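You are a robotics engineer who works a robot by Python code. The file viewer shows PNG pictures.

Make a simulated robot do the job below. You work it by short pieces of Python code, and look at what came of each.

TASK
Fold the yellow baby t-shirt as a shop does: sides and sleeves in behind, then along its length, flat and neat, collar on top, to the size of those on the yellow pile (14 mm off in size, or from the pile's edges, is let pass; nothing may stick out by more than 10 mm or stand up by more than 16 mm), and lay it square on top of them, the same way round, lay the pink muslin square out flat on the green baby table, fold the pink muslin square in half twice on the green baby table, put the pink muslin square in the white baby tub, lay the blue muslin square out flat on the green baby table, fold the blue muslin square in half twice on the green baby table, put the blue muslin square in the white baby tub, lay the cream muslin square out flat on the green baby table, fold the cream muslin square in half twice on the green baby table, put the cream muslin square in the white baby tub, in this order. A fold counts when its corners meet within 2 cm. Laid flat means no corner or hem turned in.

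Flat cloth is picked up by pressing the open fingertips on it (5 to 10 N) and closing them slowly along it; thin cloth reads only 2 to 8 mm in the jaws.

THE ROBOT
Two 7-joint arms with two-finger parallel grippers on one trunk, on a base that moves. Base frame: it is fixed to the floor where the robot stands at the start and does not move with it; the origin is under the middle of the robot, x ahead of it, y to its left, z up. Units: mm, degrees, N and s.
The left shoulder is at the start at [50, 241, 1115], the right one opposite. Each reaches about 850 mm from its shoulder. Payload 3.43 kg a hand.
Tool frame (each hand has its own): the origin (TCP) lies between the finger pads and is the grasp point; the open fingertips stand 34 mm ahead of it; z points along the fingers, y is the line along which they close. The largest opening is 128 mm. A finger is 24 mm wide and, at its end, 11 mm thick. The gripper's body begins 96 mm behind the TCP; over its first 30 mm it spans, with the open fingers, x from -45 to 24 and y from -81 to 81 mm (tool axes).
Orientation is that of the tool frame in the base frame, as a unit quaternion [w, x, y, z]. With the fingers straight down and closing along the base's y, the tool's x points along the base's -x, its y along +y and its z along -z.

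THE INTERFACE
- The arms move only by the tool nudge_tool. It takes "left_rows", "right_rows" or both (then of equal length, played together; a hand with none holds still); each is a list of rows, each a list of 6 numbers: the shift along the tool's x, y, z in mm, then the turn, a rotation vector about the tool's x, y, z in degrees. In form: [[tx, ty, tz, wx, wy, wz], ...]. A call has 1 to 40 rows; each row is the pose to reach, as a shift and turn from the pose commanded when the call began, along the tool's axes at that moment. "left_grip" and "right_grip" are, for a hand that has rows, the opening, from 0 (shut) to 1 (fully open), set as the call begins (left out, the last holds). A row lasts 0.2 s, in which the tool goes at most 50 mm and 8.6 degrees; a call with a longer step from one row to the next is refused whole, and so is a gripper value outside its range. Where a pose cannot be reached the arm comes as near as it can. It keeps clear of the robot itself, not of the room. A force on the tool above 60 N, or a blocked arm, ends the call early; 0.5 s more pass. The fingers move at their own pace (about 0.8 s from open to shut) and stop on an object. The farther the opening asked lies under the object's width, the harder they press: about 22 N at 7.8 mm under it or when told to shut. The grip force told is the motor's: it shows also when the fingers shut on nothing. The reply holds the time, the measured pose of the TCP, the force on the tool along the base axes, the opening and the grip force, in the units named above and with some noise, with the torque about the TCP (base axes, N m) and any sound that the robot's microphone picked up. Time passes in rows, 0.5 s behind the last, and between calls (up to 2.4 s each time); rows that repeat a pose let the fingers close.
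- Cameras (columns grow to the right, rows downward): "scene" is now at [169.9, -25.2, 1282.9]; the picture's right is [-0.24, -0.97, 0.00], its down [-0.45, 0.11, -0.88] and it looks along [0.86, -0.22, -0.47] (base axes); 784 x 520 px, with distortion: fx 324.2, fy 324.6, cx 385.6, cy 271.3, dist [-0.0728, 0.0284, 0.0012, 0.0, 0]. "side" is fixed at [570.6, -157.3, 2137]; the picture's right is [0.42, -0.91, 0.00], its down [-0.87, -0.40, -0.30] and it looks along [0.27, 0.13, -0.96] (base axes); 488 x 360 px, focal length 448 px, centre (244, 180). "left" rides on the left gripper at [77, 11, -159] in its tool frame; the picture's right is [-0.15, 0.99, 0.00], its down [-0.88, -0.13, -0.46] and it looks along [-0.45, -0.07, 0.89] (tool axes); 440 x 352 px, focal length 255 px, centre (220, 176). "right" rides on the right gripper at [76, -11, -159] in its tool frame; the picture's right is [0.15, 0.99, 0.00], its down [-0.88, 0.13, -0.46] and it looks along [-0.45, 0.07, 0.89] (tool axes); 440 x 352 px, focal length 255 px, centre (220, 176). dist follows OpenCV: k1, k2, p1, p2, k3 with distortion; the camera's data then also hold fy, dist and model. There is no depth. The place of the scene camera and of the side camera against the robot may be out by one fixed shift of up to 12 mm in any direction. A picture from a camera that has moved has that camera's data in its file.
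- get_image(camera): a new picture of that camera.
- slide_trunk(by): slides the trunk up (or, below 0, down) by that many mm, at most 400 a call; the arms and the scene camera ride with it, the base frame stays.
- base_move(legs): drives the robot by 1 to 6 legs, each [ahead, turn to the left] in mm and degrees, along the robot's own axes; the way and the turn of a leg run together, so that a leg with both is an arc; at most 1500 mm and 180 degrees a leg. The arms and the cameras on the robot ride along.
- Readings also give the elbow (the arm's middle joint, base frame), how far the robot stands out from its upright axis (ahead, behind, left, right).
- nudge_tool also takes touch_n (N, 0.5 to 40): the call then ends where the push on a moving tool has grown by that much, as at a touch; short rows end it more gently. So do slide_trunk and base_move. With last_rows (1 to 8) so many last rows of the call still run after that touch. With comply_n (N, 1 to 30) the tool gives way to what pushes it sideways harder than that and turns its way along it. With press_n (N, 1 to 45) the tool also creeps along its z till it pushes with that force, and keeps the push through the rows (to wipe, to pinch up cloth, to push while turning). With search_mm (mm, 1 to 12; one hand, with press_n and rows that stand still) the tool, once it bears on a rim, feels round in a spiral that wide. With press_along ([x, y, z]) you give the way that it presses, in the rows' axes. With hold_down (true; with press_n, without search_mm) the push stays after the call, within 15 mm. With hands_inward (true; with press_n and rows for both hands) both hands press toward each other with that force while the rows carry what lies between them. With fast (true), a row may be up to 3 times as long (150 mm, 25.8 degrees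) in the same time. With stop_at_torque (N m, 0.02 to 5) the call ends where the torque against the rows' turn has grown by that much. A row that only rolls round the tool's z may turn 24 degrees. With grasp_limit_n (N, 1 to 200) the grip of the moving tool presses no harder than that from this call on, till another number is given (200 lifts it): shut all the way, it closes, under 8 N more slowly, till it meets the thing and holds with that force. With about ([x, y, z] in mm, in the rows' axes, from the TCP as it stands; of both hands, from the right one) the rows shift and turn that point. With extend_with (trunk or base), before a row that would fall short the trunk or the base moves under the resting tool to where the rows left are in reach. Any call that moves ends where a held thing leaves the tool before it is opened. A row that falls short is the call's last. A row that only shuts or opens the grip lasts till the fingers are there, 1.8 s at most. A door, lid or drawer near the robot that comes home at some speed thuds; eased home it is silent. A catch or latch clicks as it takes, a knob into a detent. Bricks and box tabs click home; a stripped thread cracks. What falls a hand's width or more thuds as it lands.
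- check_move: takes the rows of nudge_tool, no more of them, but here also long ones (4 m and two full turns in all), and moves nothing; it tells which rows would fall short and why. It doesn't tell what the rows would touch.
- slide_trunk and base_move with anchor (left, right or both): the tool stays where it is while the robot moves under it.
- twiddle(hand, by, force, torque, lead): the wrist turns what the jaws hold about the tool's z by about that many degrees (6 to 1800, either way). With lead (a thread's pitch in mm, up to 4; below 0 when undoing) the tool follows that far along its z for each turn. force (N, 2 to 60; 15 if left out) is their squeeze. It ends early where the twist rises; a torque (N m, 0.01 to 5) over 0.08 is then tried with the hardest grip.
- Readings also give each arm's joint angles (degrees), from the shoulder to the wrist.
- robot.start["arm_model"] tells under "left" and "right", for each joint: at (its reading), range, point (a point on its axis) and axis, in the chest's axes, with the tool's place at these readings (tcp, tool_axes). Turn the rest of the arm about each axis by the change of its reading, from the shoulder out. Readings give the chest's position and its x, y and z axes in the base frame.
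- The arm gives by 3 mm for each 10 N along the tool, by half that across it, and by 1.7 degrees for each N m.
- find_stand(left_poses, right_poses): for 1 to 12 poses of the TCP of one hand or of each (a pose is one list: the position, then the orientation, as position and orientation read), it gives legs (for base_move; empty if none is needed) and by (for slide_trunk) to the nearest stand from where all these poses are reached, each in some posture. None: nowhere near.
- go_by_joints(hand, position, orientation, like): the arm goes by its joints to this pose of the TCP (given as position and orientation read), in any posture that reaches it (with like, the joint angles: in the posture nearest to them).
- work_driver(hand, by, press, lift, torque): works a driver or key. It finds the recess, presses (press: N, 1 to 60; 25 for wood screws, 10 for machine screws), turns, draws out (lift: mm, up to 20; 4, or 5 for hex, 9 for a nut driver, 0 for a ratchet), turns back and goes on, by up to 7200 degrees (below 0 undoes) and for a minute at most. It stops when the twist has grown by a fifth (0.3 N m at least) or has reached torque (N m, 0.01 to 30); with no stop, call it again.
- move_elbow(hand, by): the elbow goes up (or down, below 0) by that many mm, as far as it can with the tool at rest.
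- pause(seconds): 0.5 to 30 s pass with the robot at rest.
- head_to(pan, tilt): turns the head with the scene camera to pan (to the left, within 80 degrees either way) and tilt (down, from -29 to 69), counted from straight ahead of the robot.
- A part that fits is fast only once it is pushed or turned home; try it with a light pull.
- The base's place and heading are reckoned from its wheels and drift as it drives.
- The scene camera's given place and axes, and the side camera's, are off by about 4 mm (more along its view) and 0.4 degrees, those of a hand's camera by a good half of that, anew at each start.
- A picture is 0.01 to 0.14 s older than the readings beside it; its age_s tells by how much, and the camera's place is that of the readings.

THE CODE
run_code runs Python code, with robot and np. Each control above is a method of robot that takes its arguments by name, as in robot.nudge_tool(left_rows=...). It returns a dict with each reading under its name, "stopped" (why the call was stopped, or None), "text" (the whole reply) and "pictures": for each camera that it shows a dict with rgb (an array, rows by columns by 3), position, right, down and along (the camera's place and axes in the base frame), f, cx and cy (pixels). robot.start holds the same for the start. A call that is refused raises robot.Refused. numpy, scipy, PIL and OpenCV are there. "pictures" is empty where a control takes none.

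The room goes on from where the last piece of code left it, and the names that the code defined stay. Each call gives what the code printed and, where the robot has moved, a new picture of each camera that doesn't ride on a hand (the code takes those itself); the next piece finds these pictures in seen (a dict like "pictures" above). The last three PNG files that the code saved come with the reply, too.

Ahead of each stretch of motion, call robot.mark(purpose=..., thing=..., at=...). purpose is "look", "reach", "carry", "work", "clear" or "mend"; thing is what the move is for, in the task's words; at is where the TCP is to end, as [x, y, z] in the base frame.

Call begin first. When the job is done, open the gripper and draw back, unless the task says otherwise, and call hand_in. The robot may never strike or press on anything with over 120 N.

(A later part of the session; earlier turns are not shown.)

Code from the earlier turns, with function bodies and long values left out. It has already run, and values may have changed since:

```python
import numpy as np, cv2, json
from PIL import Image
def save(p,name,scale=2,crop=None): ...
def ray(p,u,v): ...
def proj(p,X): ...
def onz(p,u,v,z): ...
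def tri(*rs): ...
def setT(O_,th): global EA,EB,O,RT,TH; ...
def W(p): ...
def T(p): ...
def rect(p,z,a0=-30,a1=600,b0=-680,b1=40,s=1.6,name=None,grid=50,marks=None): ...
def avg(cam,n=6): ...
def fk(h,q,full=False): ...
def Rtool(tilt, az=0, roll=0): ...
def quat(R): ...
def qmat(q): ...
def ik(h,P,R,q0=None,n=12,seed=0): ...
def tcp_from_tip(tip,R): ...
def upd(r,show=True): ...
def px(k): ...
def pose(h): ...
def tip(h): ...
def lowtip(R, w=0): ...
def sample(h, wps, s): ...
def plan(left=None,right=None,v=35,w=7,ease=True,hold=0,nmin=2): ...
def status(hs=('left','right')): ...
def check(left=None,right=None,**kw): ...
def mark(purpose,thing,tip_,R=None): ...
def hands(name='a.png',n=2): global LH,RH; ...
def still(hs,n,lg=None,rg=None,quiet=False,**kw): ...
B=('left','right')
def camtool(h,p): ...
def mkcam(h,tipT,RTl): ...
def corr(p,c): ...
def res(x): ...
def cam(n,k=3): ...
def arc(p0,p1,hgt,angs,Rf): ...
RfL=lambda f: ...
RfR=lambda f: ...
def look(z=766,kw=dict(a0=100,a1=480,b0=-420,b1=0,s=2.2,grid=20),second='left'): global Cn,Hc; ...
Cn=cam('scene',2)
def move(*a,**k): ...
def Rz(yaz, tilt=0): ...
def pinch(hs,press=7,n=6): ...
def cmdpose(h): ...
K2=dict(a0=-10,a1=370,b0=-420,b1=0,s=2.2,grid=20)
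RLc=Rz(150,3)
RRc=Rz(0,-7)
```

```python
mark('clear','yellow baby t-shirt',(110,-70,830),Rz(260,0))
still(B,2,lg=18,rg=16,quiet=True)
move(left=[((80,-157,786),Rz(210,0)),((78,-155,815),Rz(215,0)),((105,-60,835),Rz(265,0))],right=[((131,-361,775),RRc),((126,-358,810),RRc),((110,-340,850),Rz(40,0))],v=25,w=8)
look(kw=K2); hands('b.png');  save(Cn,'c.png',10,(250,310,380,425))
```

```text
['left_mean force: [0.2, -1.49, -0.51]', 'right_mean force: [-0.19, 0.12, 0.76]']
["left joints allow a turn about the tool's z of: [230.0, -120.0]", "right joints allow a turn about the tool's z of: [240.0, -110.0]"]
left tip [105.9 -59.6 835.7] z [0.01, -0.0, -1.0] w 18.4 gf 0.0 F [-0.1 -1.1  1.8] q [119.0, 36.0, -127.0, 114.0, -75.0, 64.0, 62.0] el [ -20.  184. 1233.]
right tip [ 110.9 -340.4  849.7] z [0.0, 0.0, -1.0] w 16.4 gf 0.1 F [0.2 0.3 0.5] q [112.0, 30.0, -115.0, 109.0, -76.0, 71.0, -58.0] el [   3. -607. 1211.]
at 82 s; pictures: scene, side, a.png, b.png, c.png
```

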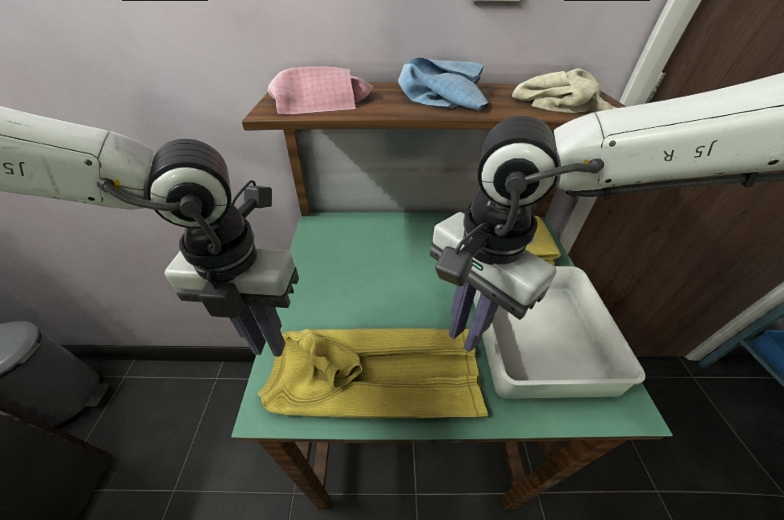

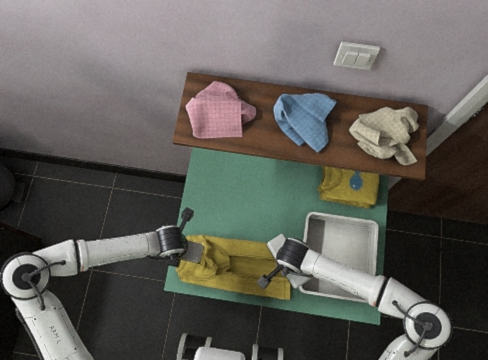

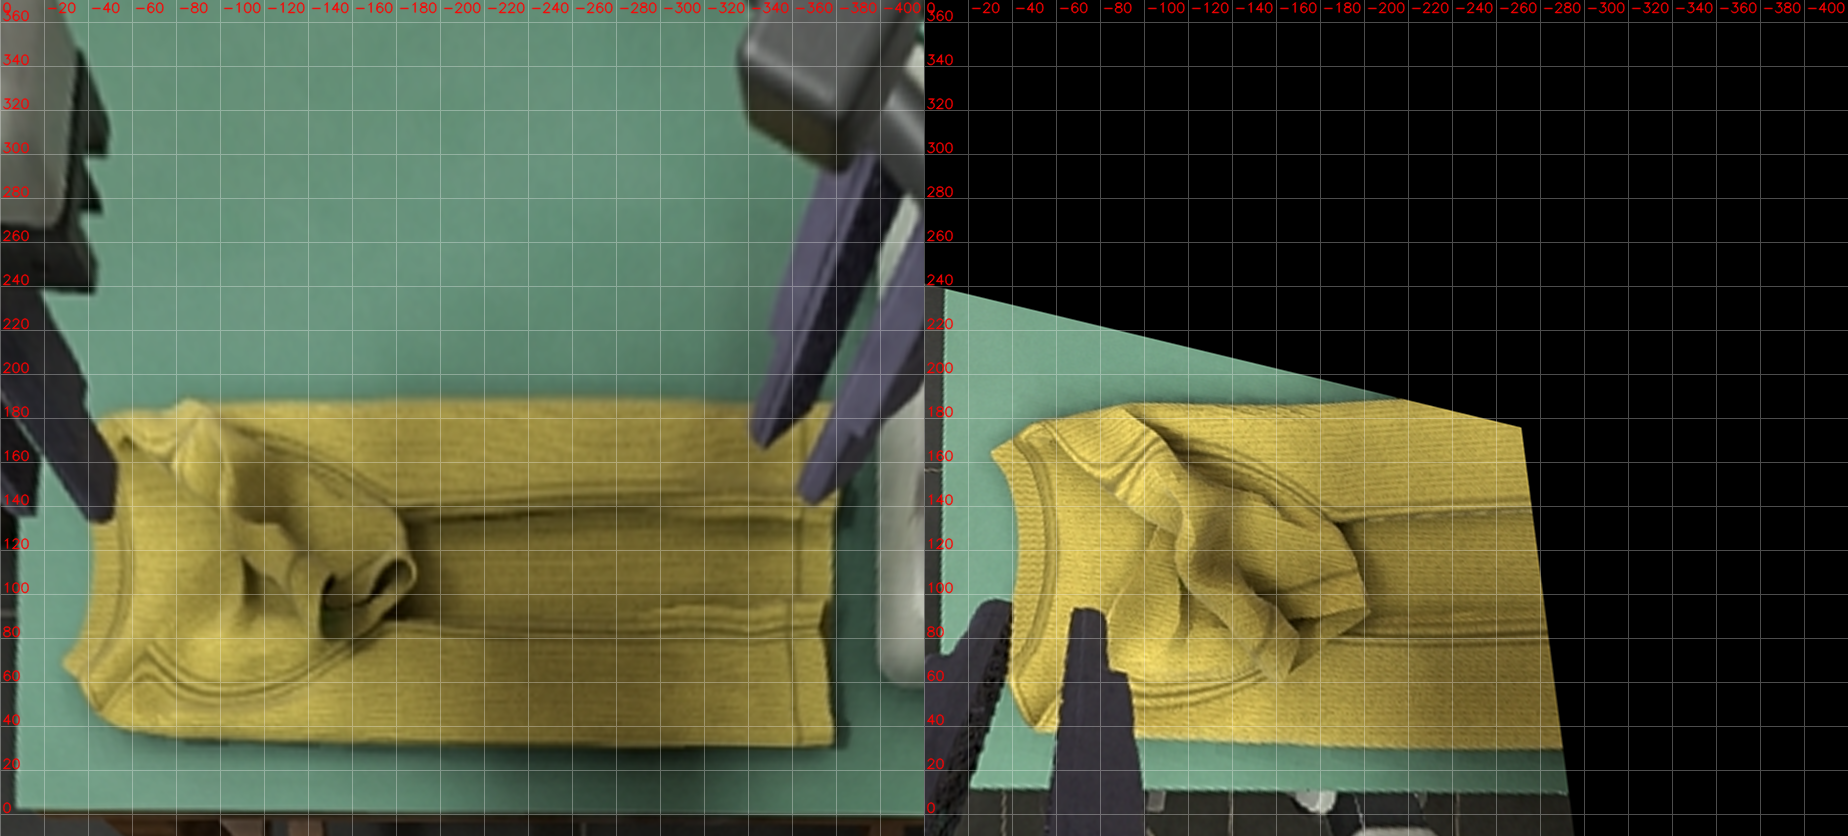

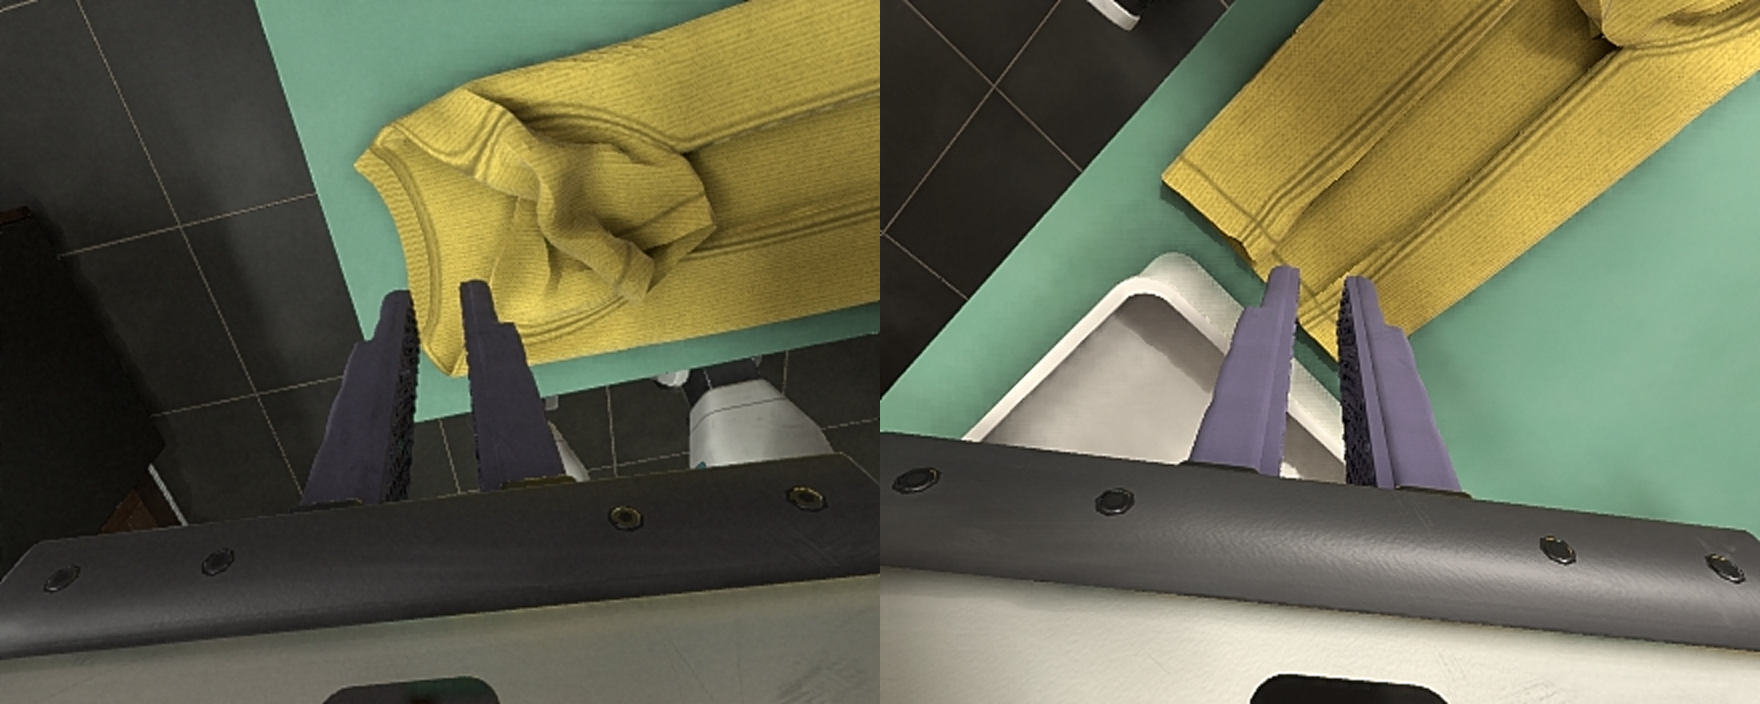

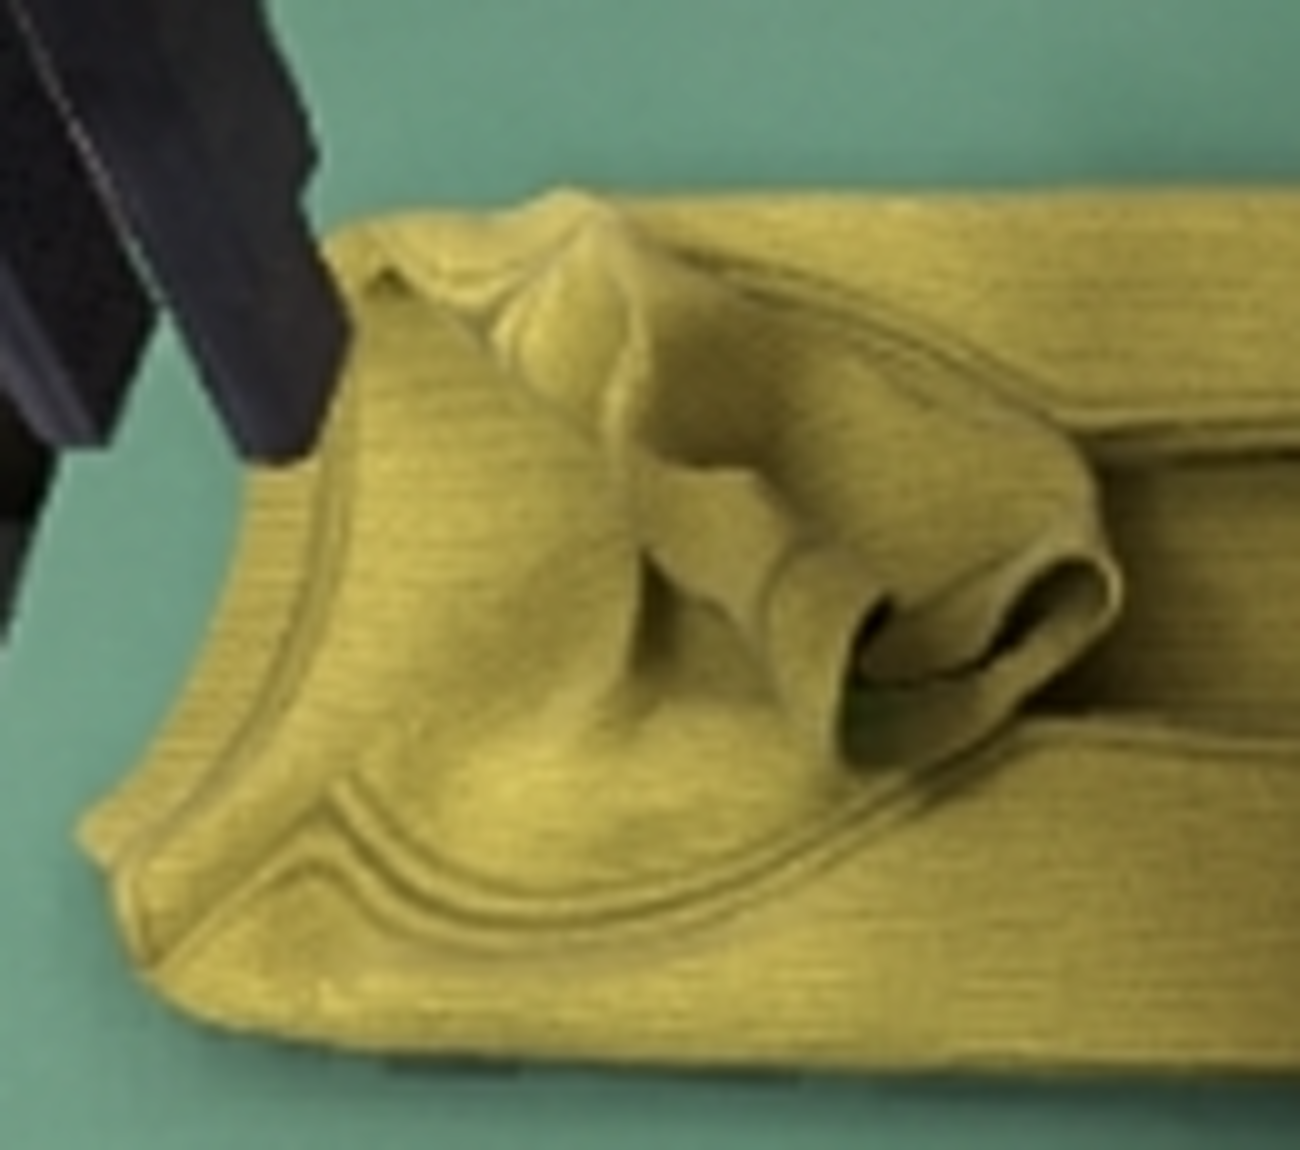

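```python
import matplotlib; matplotlib.use('Agg'); import matplotlib.pyplot as plt
def sweep(ps,box,zs,s=1.0,win=7,name='a.png'):
    a0,a1,b0,b1=box; sc=[]
    for z in zs:
        ims=[]
        for p in ps:
            g=rect(p,z,a0,a1,b0,b1,s=s,grid=0).astype(np.float32); g=np.log(g[...,0]+g[...,1]+10)
            g=cv2.GaussianBlur(g,(0,0),1.6*s)-cv2.GaussianBlur(g,(0,0),7*s); ims.append(g)
        bl=lambda x:cv2.GaussianBlur(x,(0,0),win*s)
        c=0;n=0
        for i in range(len(ims)):
            for j in range(i):
                c=c+bl(ims[i]*ims[j])/np.sqrt(bl(ims[i]**2)*bl(ims[j]**2)+1e-9);n+=1
        sc.append(c/n)
    sc=np.array(sc); Z=np.array(zs)[sc.argmax(0)].astype(float); Z[sc.max(0)<0.45]=np.nan
    fig,ax=plt.subplots(1,2,figsize=(16,7)); ext=[b1,b0,a0,a1]
    ax[0].imshow(rect(ps[0],np.nanmedian(Z),a0,a1,b0,b1,s=3,grid=0),extent=ext); m=ax[1].imshow(Z,extent=ext,cmap='turbo',vmin=zs[0],vmax=zs[-1]); plt.colorbar(m); plt.tight_layout(); plt.savefig(name); plt.close()
    return Z
Z=sweep([Hc,Cn],(20,200,-240,-20),list(range(758,812,2)))
```

```text
Traceback (most recent call last):
  File "code38", line 2, in <module>
    import matplotlib; matplotlib.use('Agg'); import matplotlib.pyplot as plt
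    ^^^^^^^^^^^^^^^^^
ModuleNotFoundError: No module named 'matplotlib'
at 82 s; pictures: none, as the robot has not moved
```

```python
def sweep(ps,box,zs,s=1.0,win=7,name='a.png',thr=0.45,up=3.5):
    a0,a1,b0,b1=box; sc=[]
    for z in zs:
        ims=[]
        for p in ps:
            g=rect(p,z,a0,a1,b0,b1,s=s,grid=0).astype(np.float32); g=np.log(g[...,0]+g[...,1]+10)
            g=cv2.GaussianBlur(g,(0,0),1.6*s)-cv2.GaussianBlur(g,(0,0),7*s); ims.append(g)
        bl=lambda x:cv2.GaussianBlur(x,(0,0),win*s)
        c=0;n=0
        for i in range(len(ims)):
            for j in range(i):
                c=c+bl(ims[i]*ims[j])/np.sqrt(bl(ims[i]**2)*bl(ims[j]**2)+1e-9);n+=1
        sc.append(c/n)
    sc=np.array(sc); Z=np.array(zs)[sc.argmax(0)].astype(float); bad=sc.max(0)<thr
    col=cv2.applyColorMap(((Z-zs[0])/(zs[-1]-zs[0])*255).astype(np.uint8),cv2.COLORMAP_TURBO)[...,::-1].copy(); col[bad]=0; Z[bad]=np.nan
    im=rect(ps[0],np.nanmedian(Z),a0,a1,b0,b1,s=up,grid=20); col=cv2.resize(col,(im.shape[1],im.shape[0]),interpolation=cv2.INTER_NEAREST)
    for i in range(7,Z.shape[0],14):
        for j in range(7,Z.shape[1],14):
            if not bad[i,j]: cv2.putText(col,str(int(Z[i,j])),(int(j*up/s)-14,int(i*up/s)+4),0,.42,(255,255,255),1,cv2.LINE_AA)
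    Image.fromarray(np.hstack([im,col])).save(name); return Z
Z=sweep([Hc,Cn],(20,200,-240,-20),list(range(758,812,2)))
```

```text
at 82 s; pictures: a.png
```

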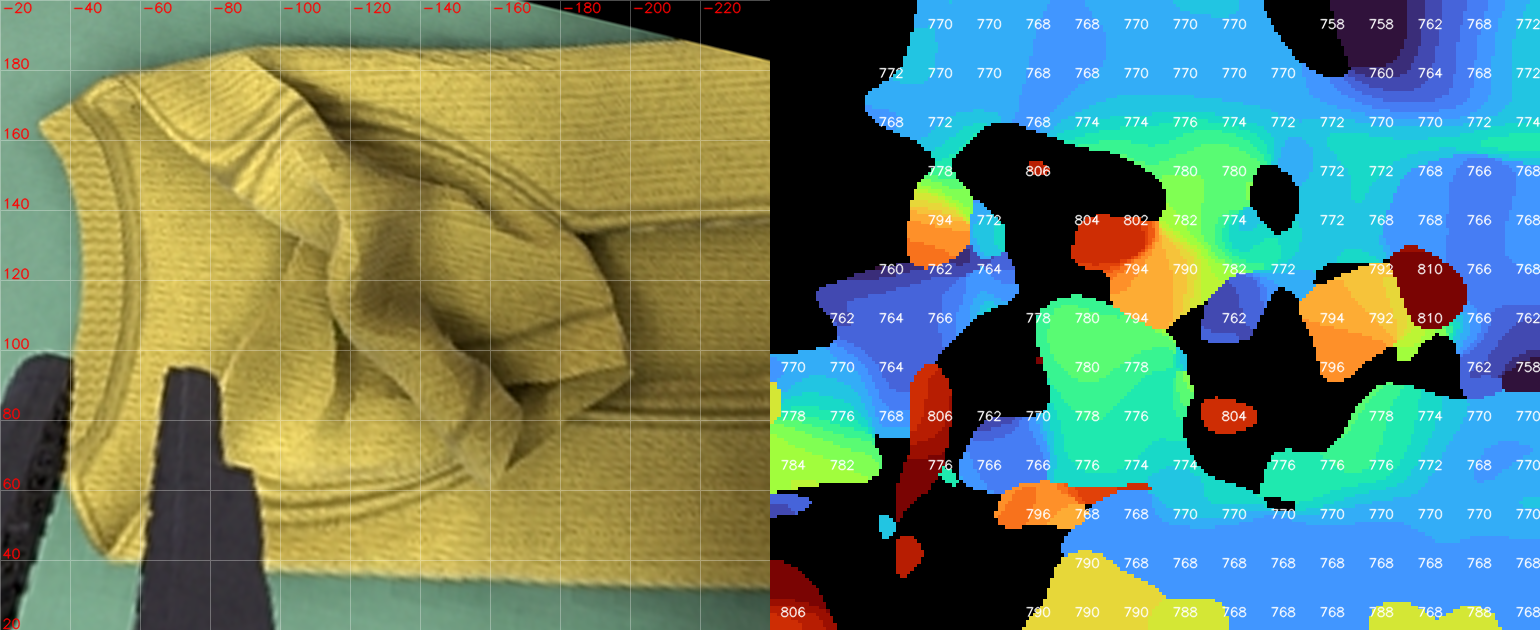

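```python
Rr=Rz(213,0)
mark('work','yellow baby t-shirt',(93,-103,771),Rr)
move(left=[((104,-133,818),Rr),((104,-131,788),Rr),((101,-123,776),Rr),((93,-103,771),Rr)],lg=34,v=18)
look(kw=K2); save(Hc,'b.png',5,(100,70,320,250)); save(Cn,'c.png',10,(250,310,380,425))
```

```text
["left joints allow a turn about the tool's z of: [190.0, -160.0]"]
left tip [  94.1 -103.1  771.2] z [0.0, 0.0, -1.0] w 34.2 gf 0.2 F [-0.1 -0.9  0.6] q [107.0, 28.0, -125.0, 111.0, -84.0, 60.0, 20.0] el [  18.  147. 1189.]
at 86 s; pictures: scene, side, a.png, b.png, c.png
```

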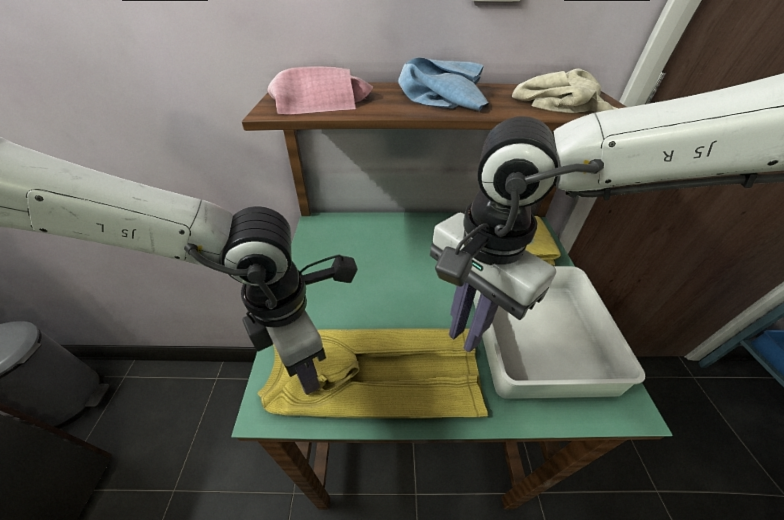

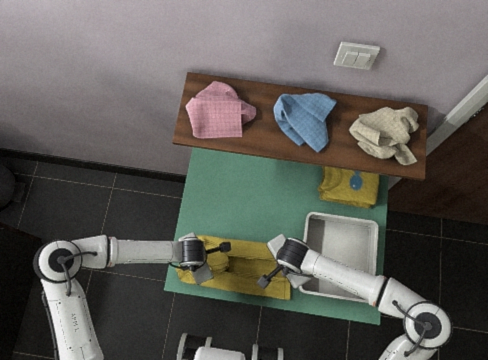

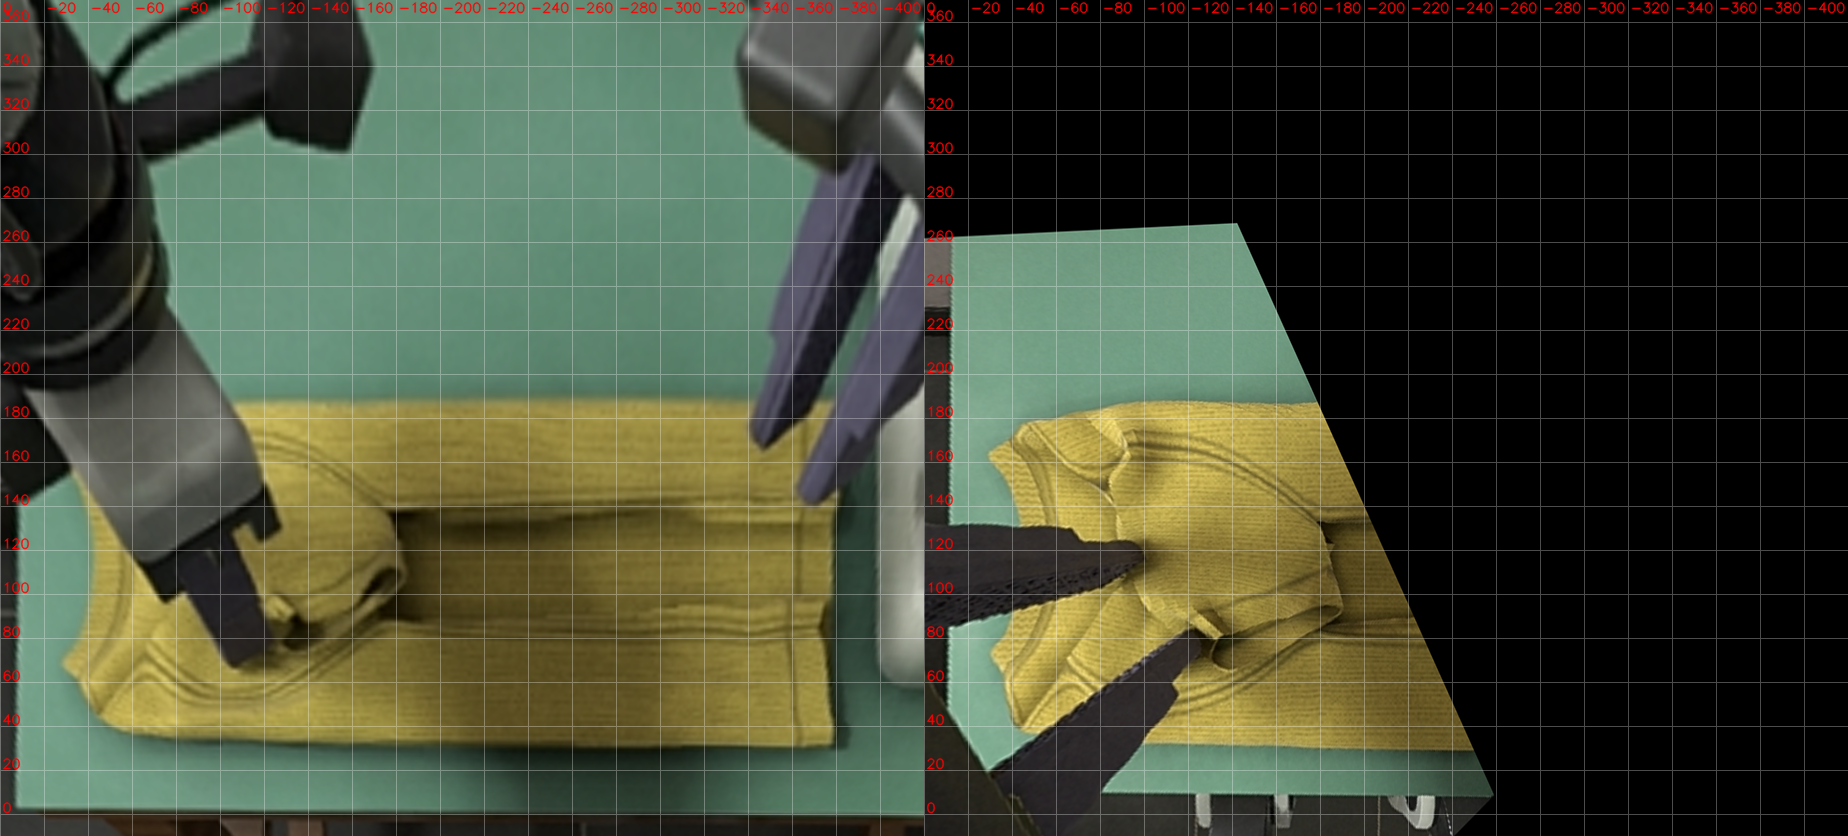

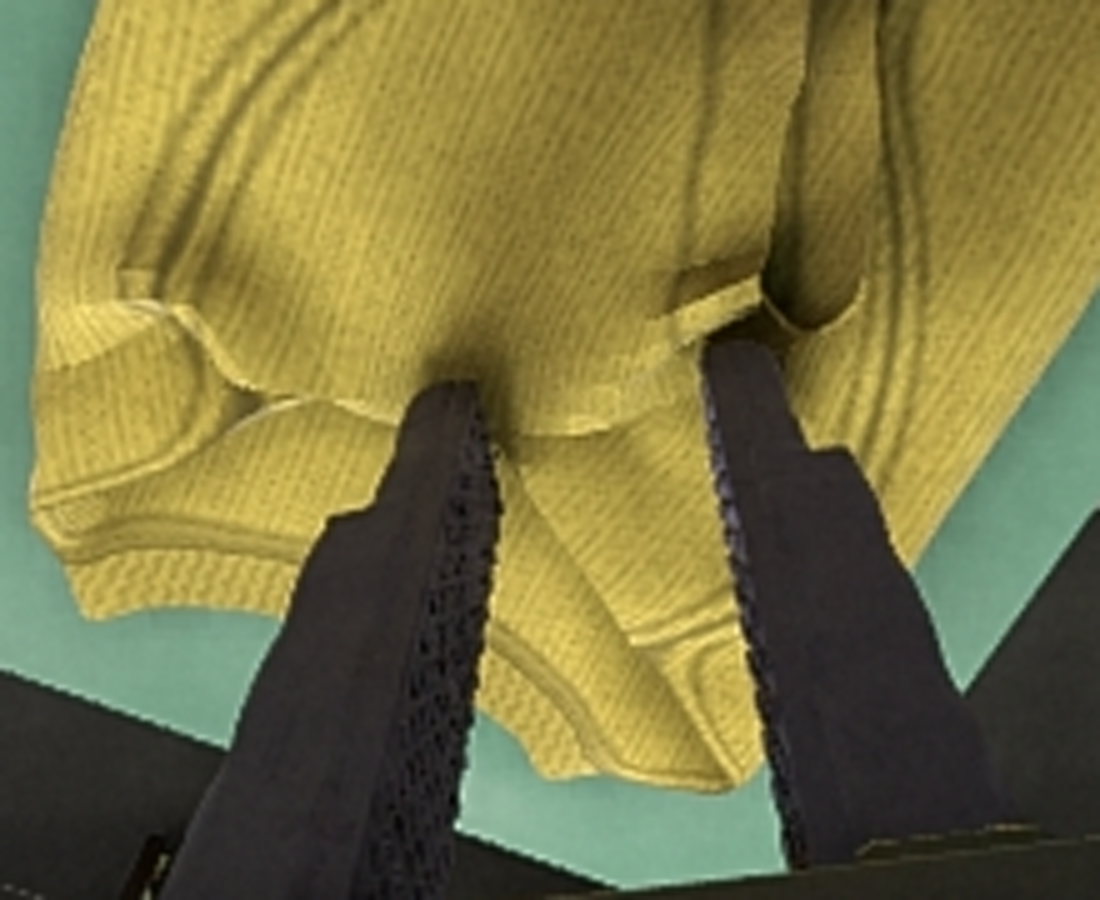

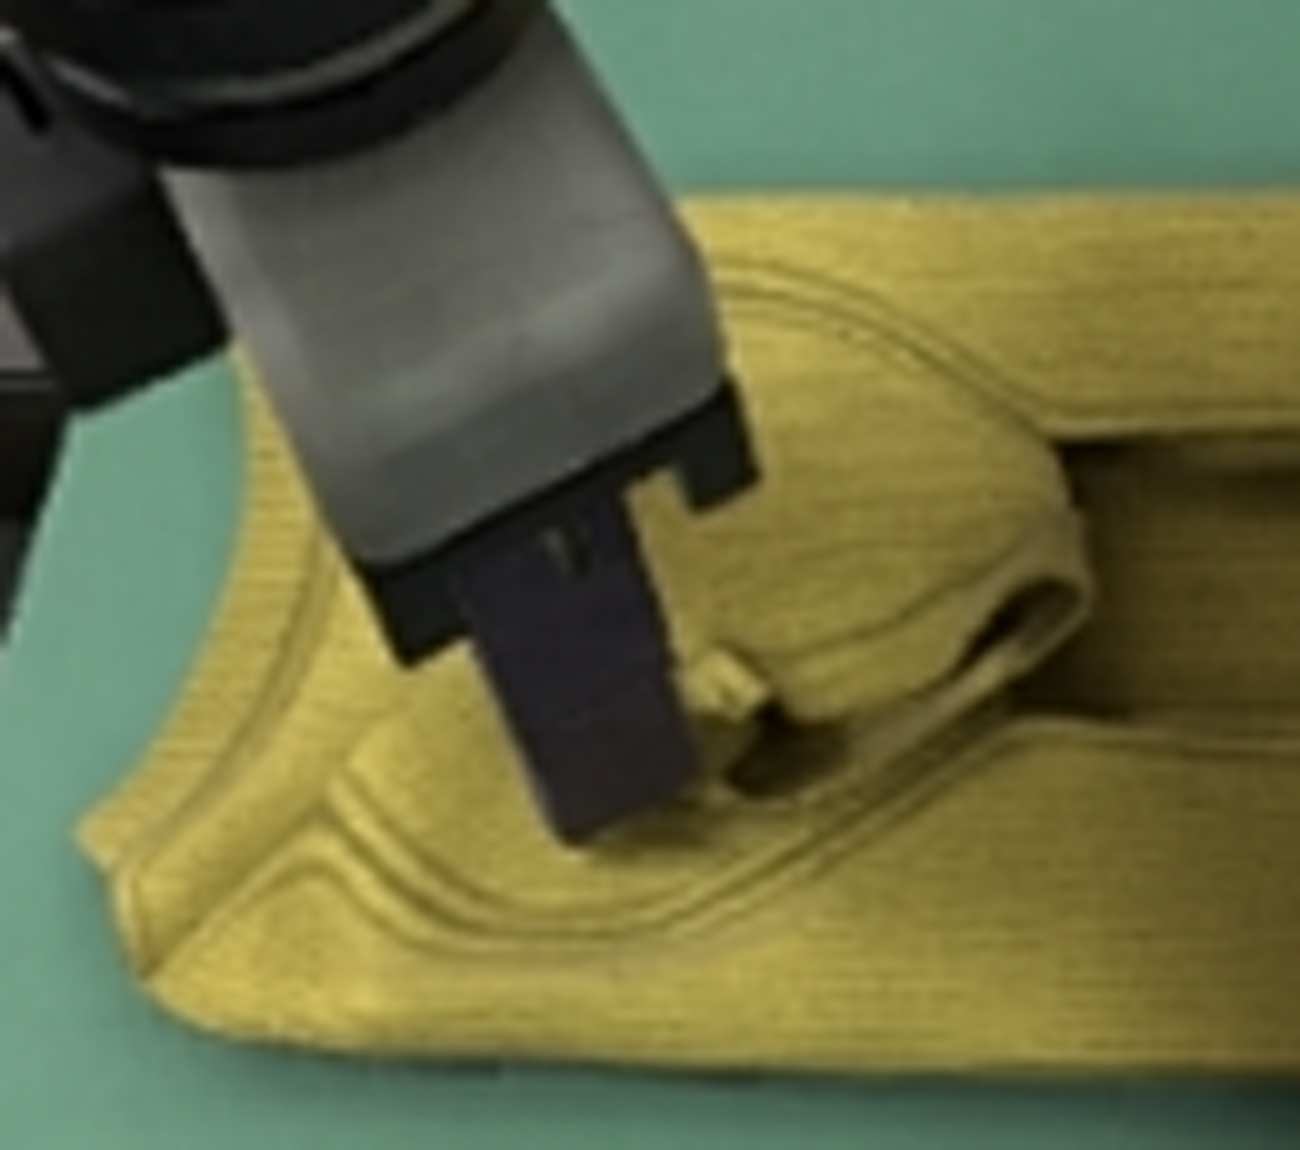

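```python
Rr2=Rz(285,0)
mark('work','yellow baby t-shirt',(96,-152,767),Rr2)
move(left=[((94,-104,795),Rz(220,0)),((96,-150,805),Rz(275,0)),((96,-152,790),Rr2),((95,-152,767),Rr2)],v=22,w=8)
RLn=Rz(270,0)
mark('reach','yellow baby t-shirt',(116,-52,763),RLn)
move(left=[((95,-152,800),Rr2),((110,-70,812),Rz(273,0)),((116,-52,800),RLn)],lg=28,v=28)
look(kw=K2); save(Hc,'b.png',3); Z=sweep([Hc,Cn],(20,200,-240,-20),list(range(758,812,2)),name='c.png')
```

```text
["left joints allow a turn about the tool's z of: [260.0, -90.0]"]
left tip [  96.3 -152.5  768. ] z [0.0, 0.0, -1.0] w 34.2 gf 0.1 F [-0.9 -0.   3.2] q [108.0, 17.0, -126.0, 106.0, -80.0, 57.0, 95.0] el [  33.   93. 1199.]
["left joints allow a turn about the tool's z of: [240.0, -110.0]"]
left tip [117.4 -51.5 800.4] z [0.01, -0.0, -1.0] w 26.4 gf 0.1 F [-1.5 -0.9  0.7] q [111.0, 37.0, -125.0, 110.0, -81.0, 64.0, 66.0] el [ -10.  189. 1199.]
at 91 s; pictures: scene, side, a.png, b.png, c.png
```

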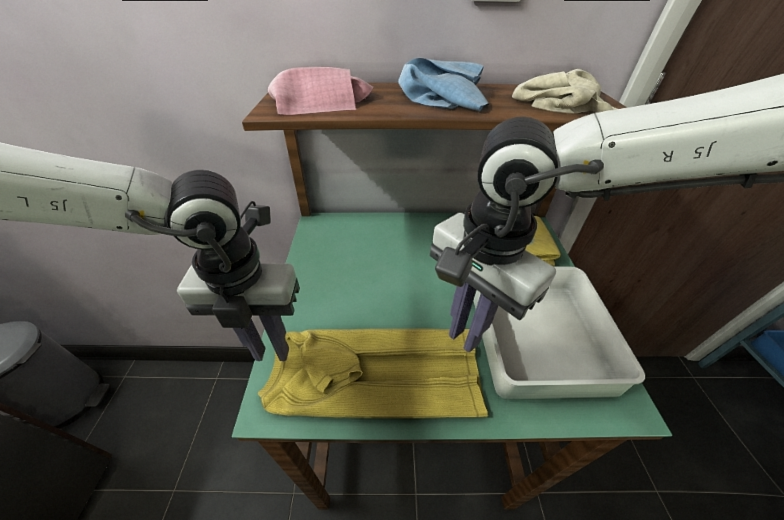

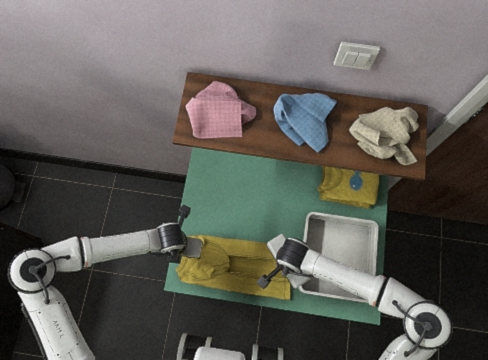

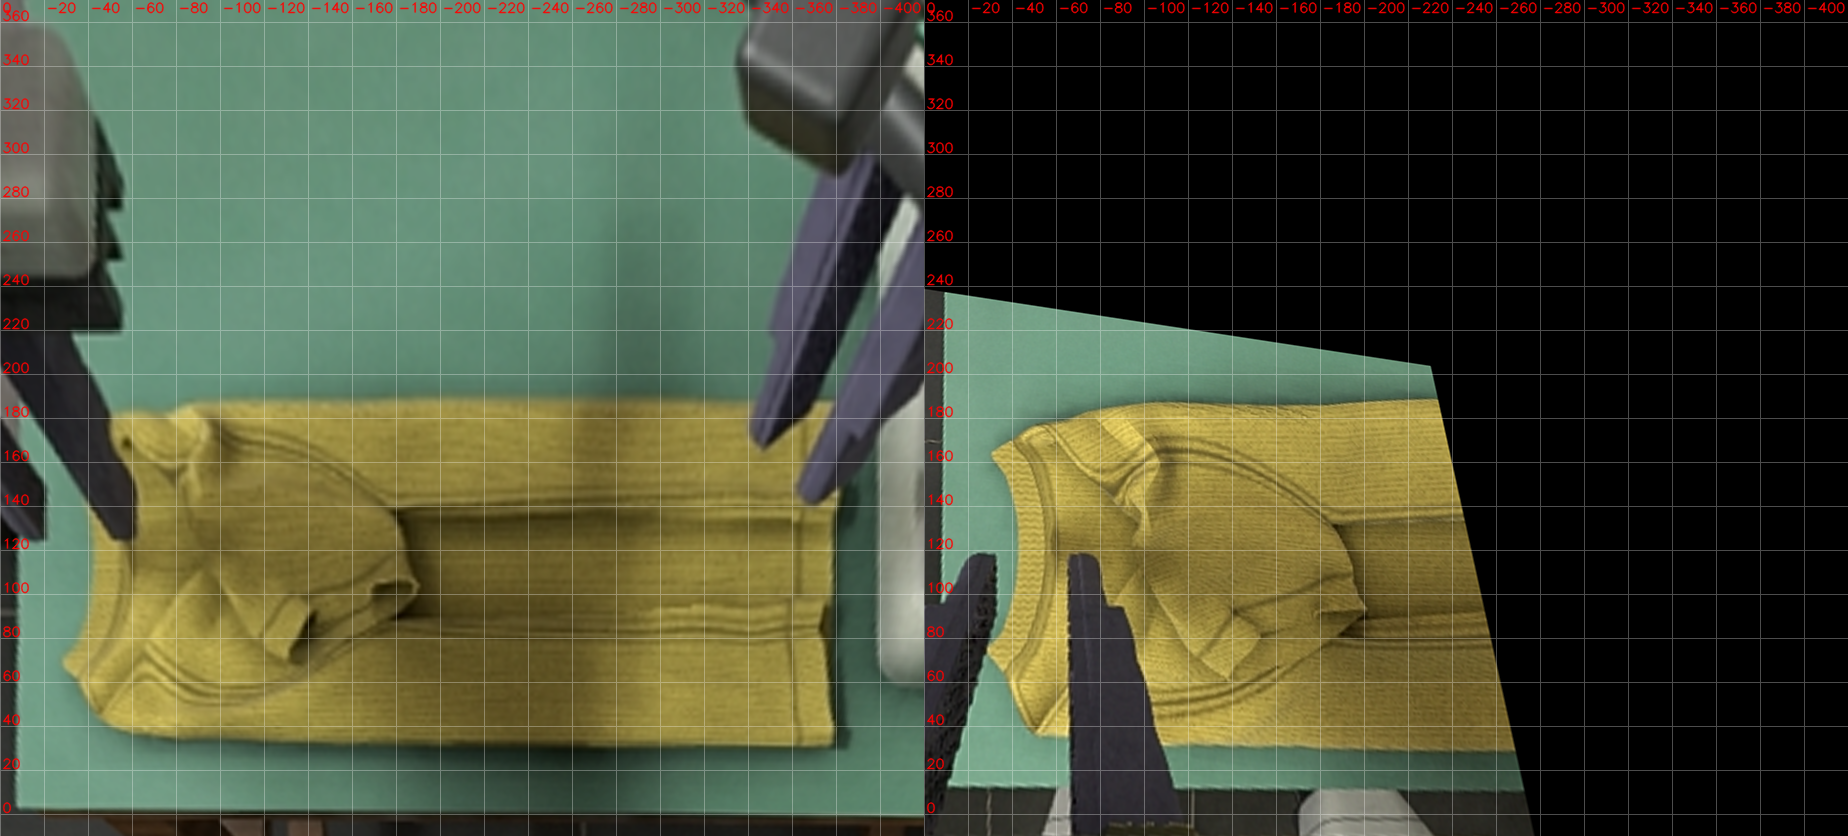

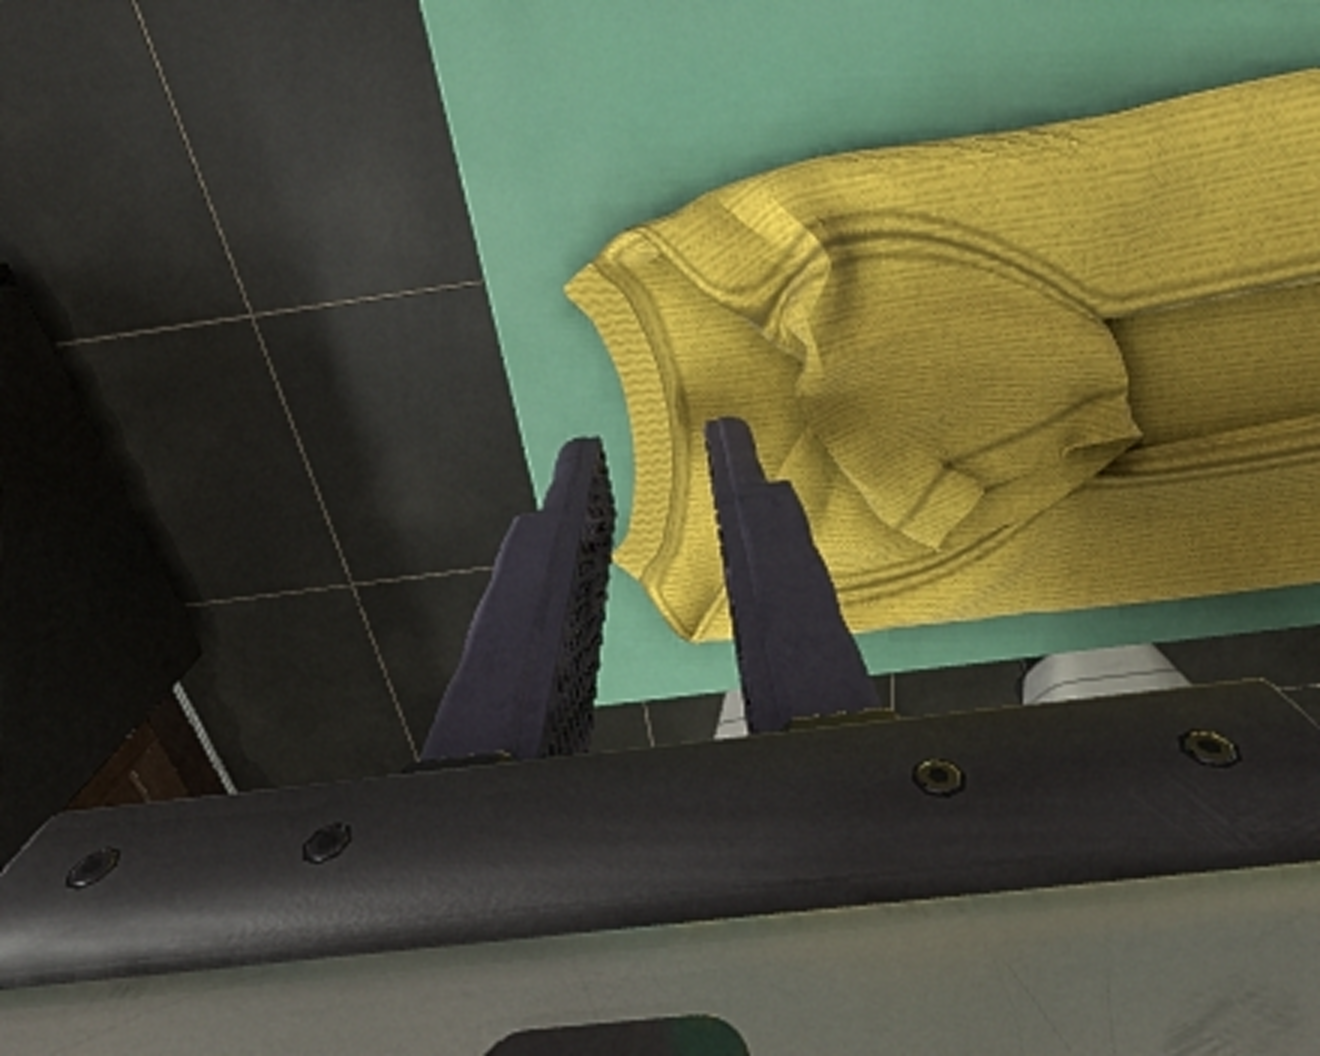

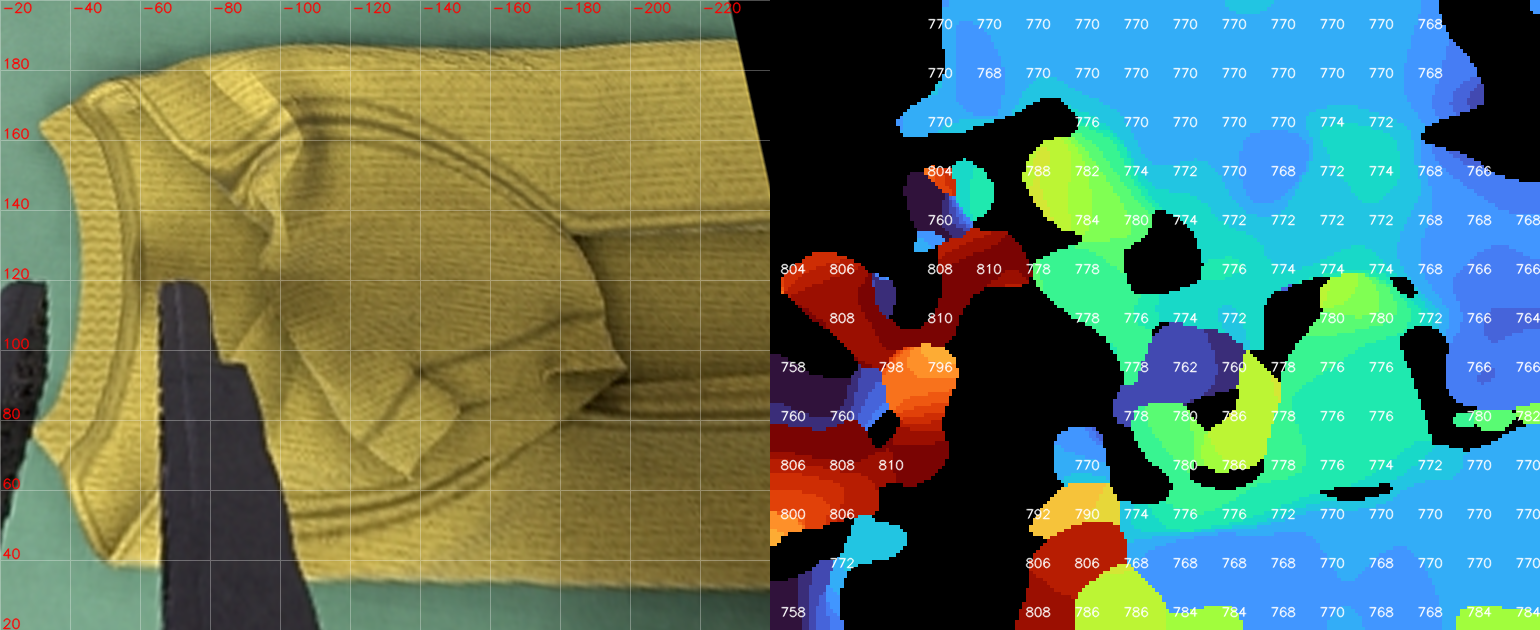

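```python
move(left=[((116,-51,765),RLn)],v=15)
pinch(('left',))
mark('carry','yellow baby t-shirt',(116,-22,767),RLn)
move(left=[((116,-48,767),RLn),((116,-22,767),RLn)],v=12)
look(kw=K2); save(Hc,'b.png',3)
```

```text
["left joints allow a turn about the tool's z of: [240.0, -110.0]"]
left tip [116.1 -51.8 765.5] z [-0.01, 0.0, -1.0] w 26.4 gf 0.1 F [-0.6 -1.1  0.8] q [107.0, 35.0, -127.0, 109.0, -84.0, 61.0, 67.0] el [  -1.  183. 1181.]
['left_mean force: [0.38, -1.58, 2.45]', 'right_mean force: [-0.09, -0.37, 0.73]']
['left_mean force: [0.0, -2.6, 6.55]', 'right_mean force: [-0.11, -0.36, 0.72]']
t 94.4
left tip [116.2 -52.4 761.6] z [-0.0, -0.01, -1.0] w 1.8 gf 22.3 F [-0.8 -2.4  6.9] q [106.0, 36.0, -127.0, 109.0, -85.0, 60.0, 67.0] el [  -1.  183. 1178.]
closing took 1.8000000000000114
["left joints allow a turn about the tool's z of: [230.0, -110.0]"]
left tip [115.2 -20.9 767. ] z [-0.0, 0.01, -1.0] w 1.8 gf 21.6 F [ 0.3 -1.9  0.7] q [106.0, 42.0, -125.0, 110.0, -87.0, 64.0, 65.0] el [ -18.  210. 1170.]
at 96 s; pictures: scene, side, a.png, b.png
```

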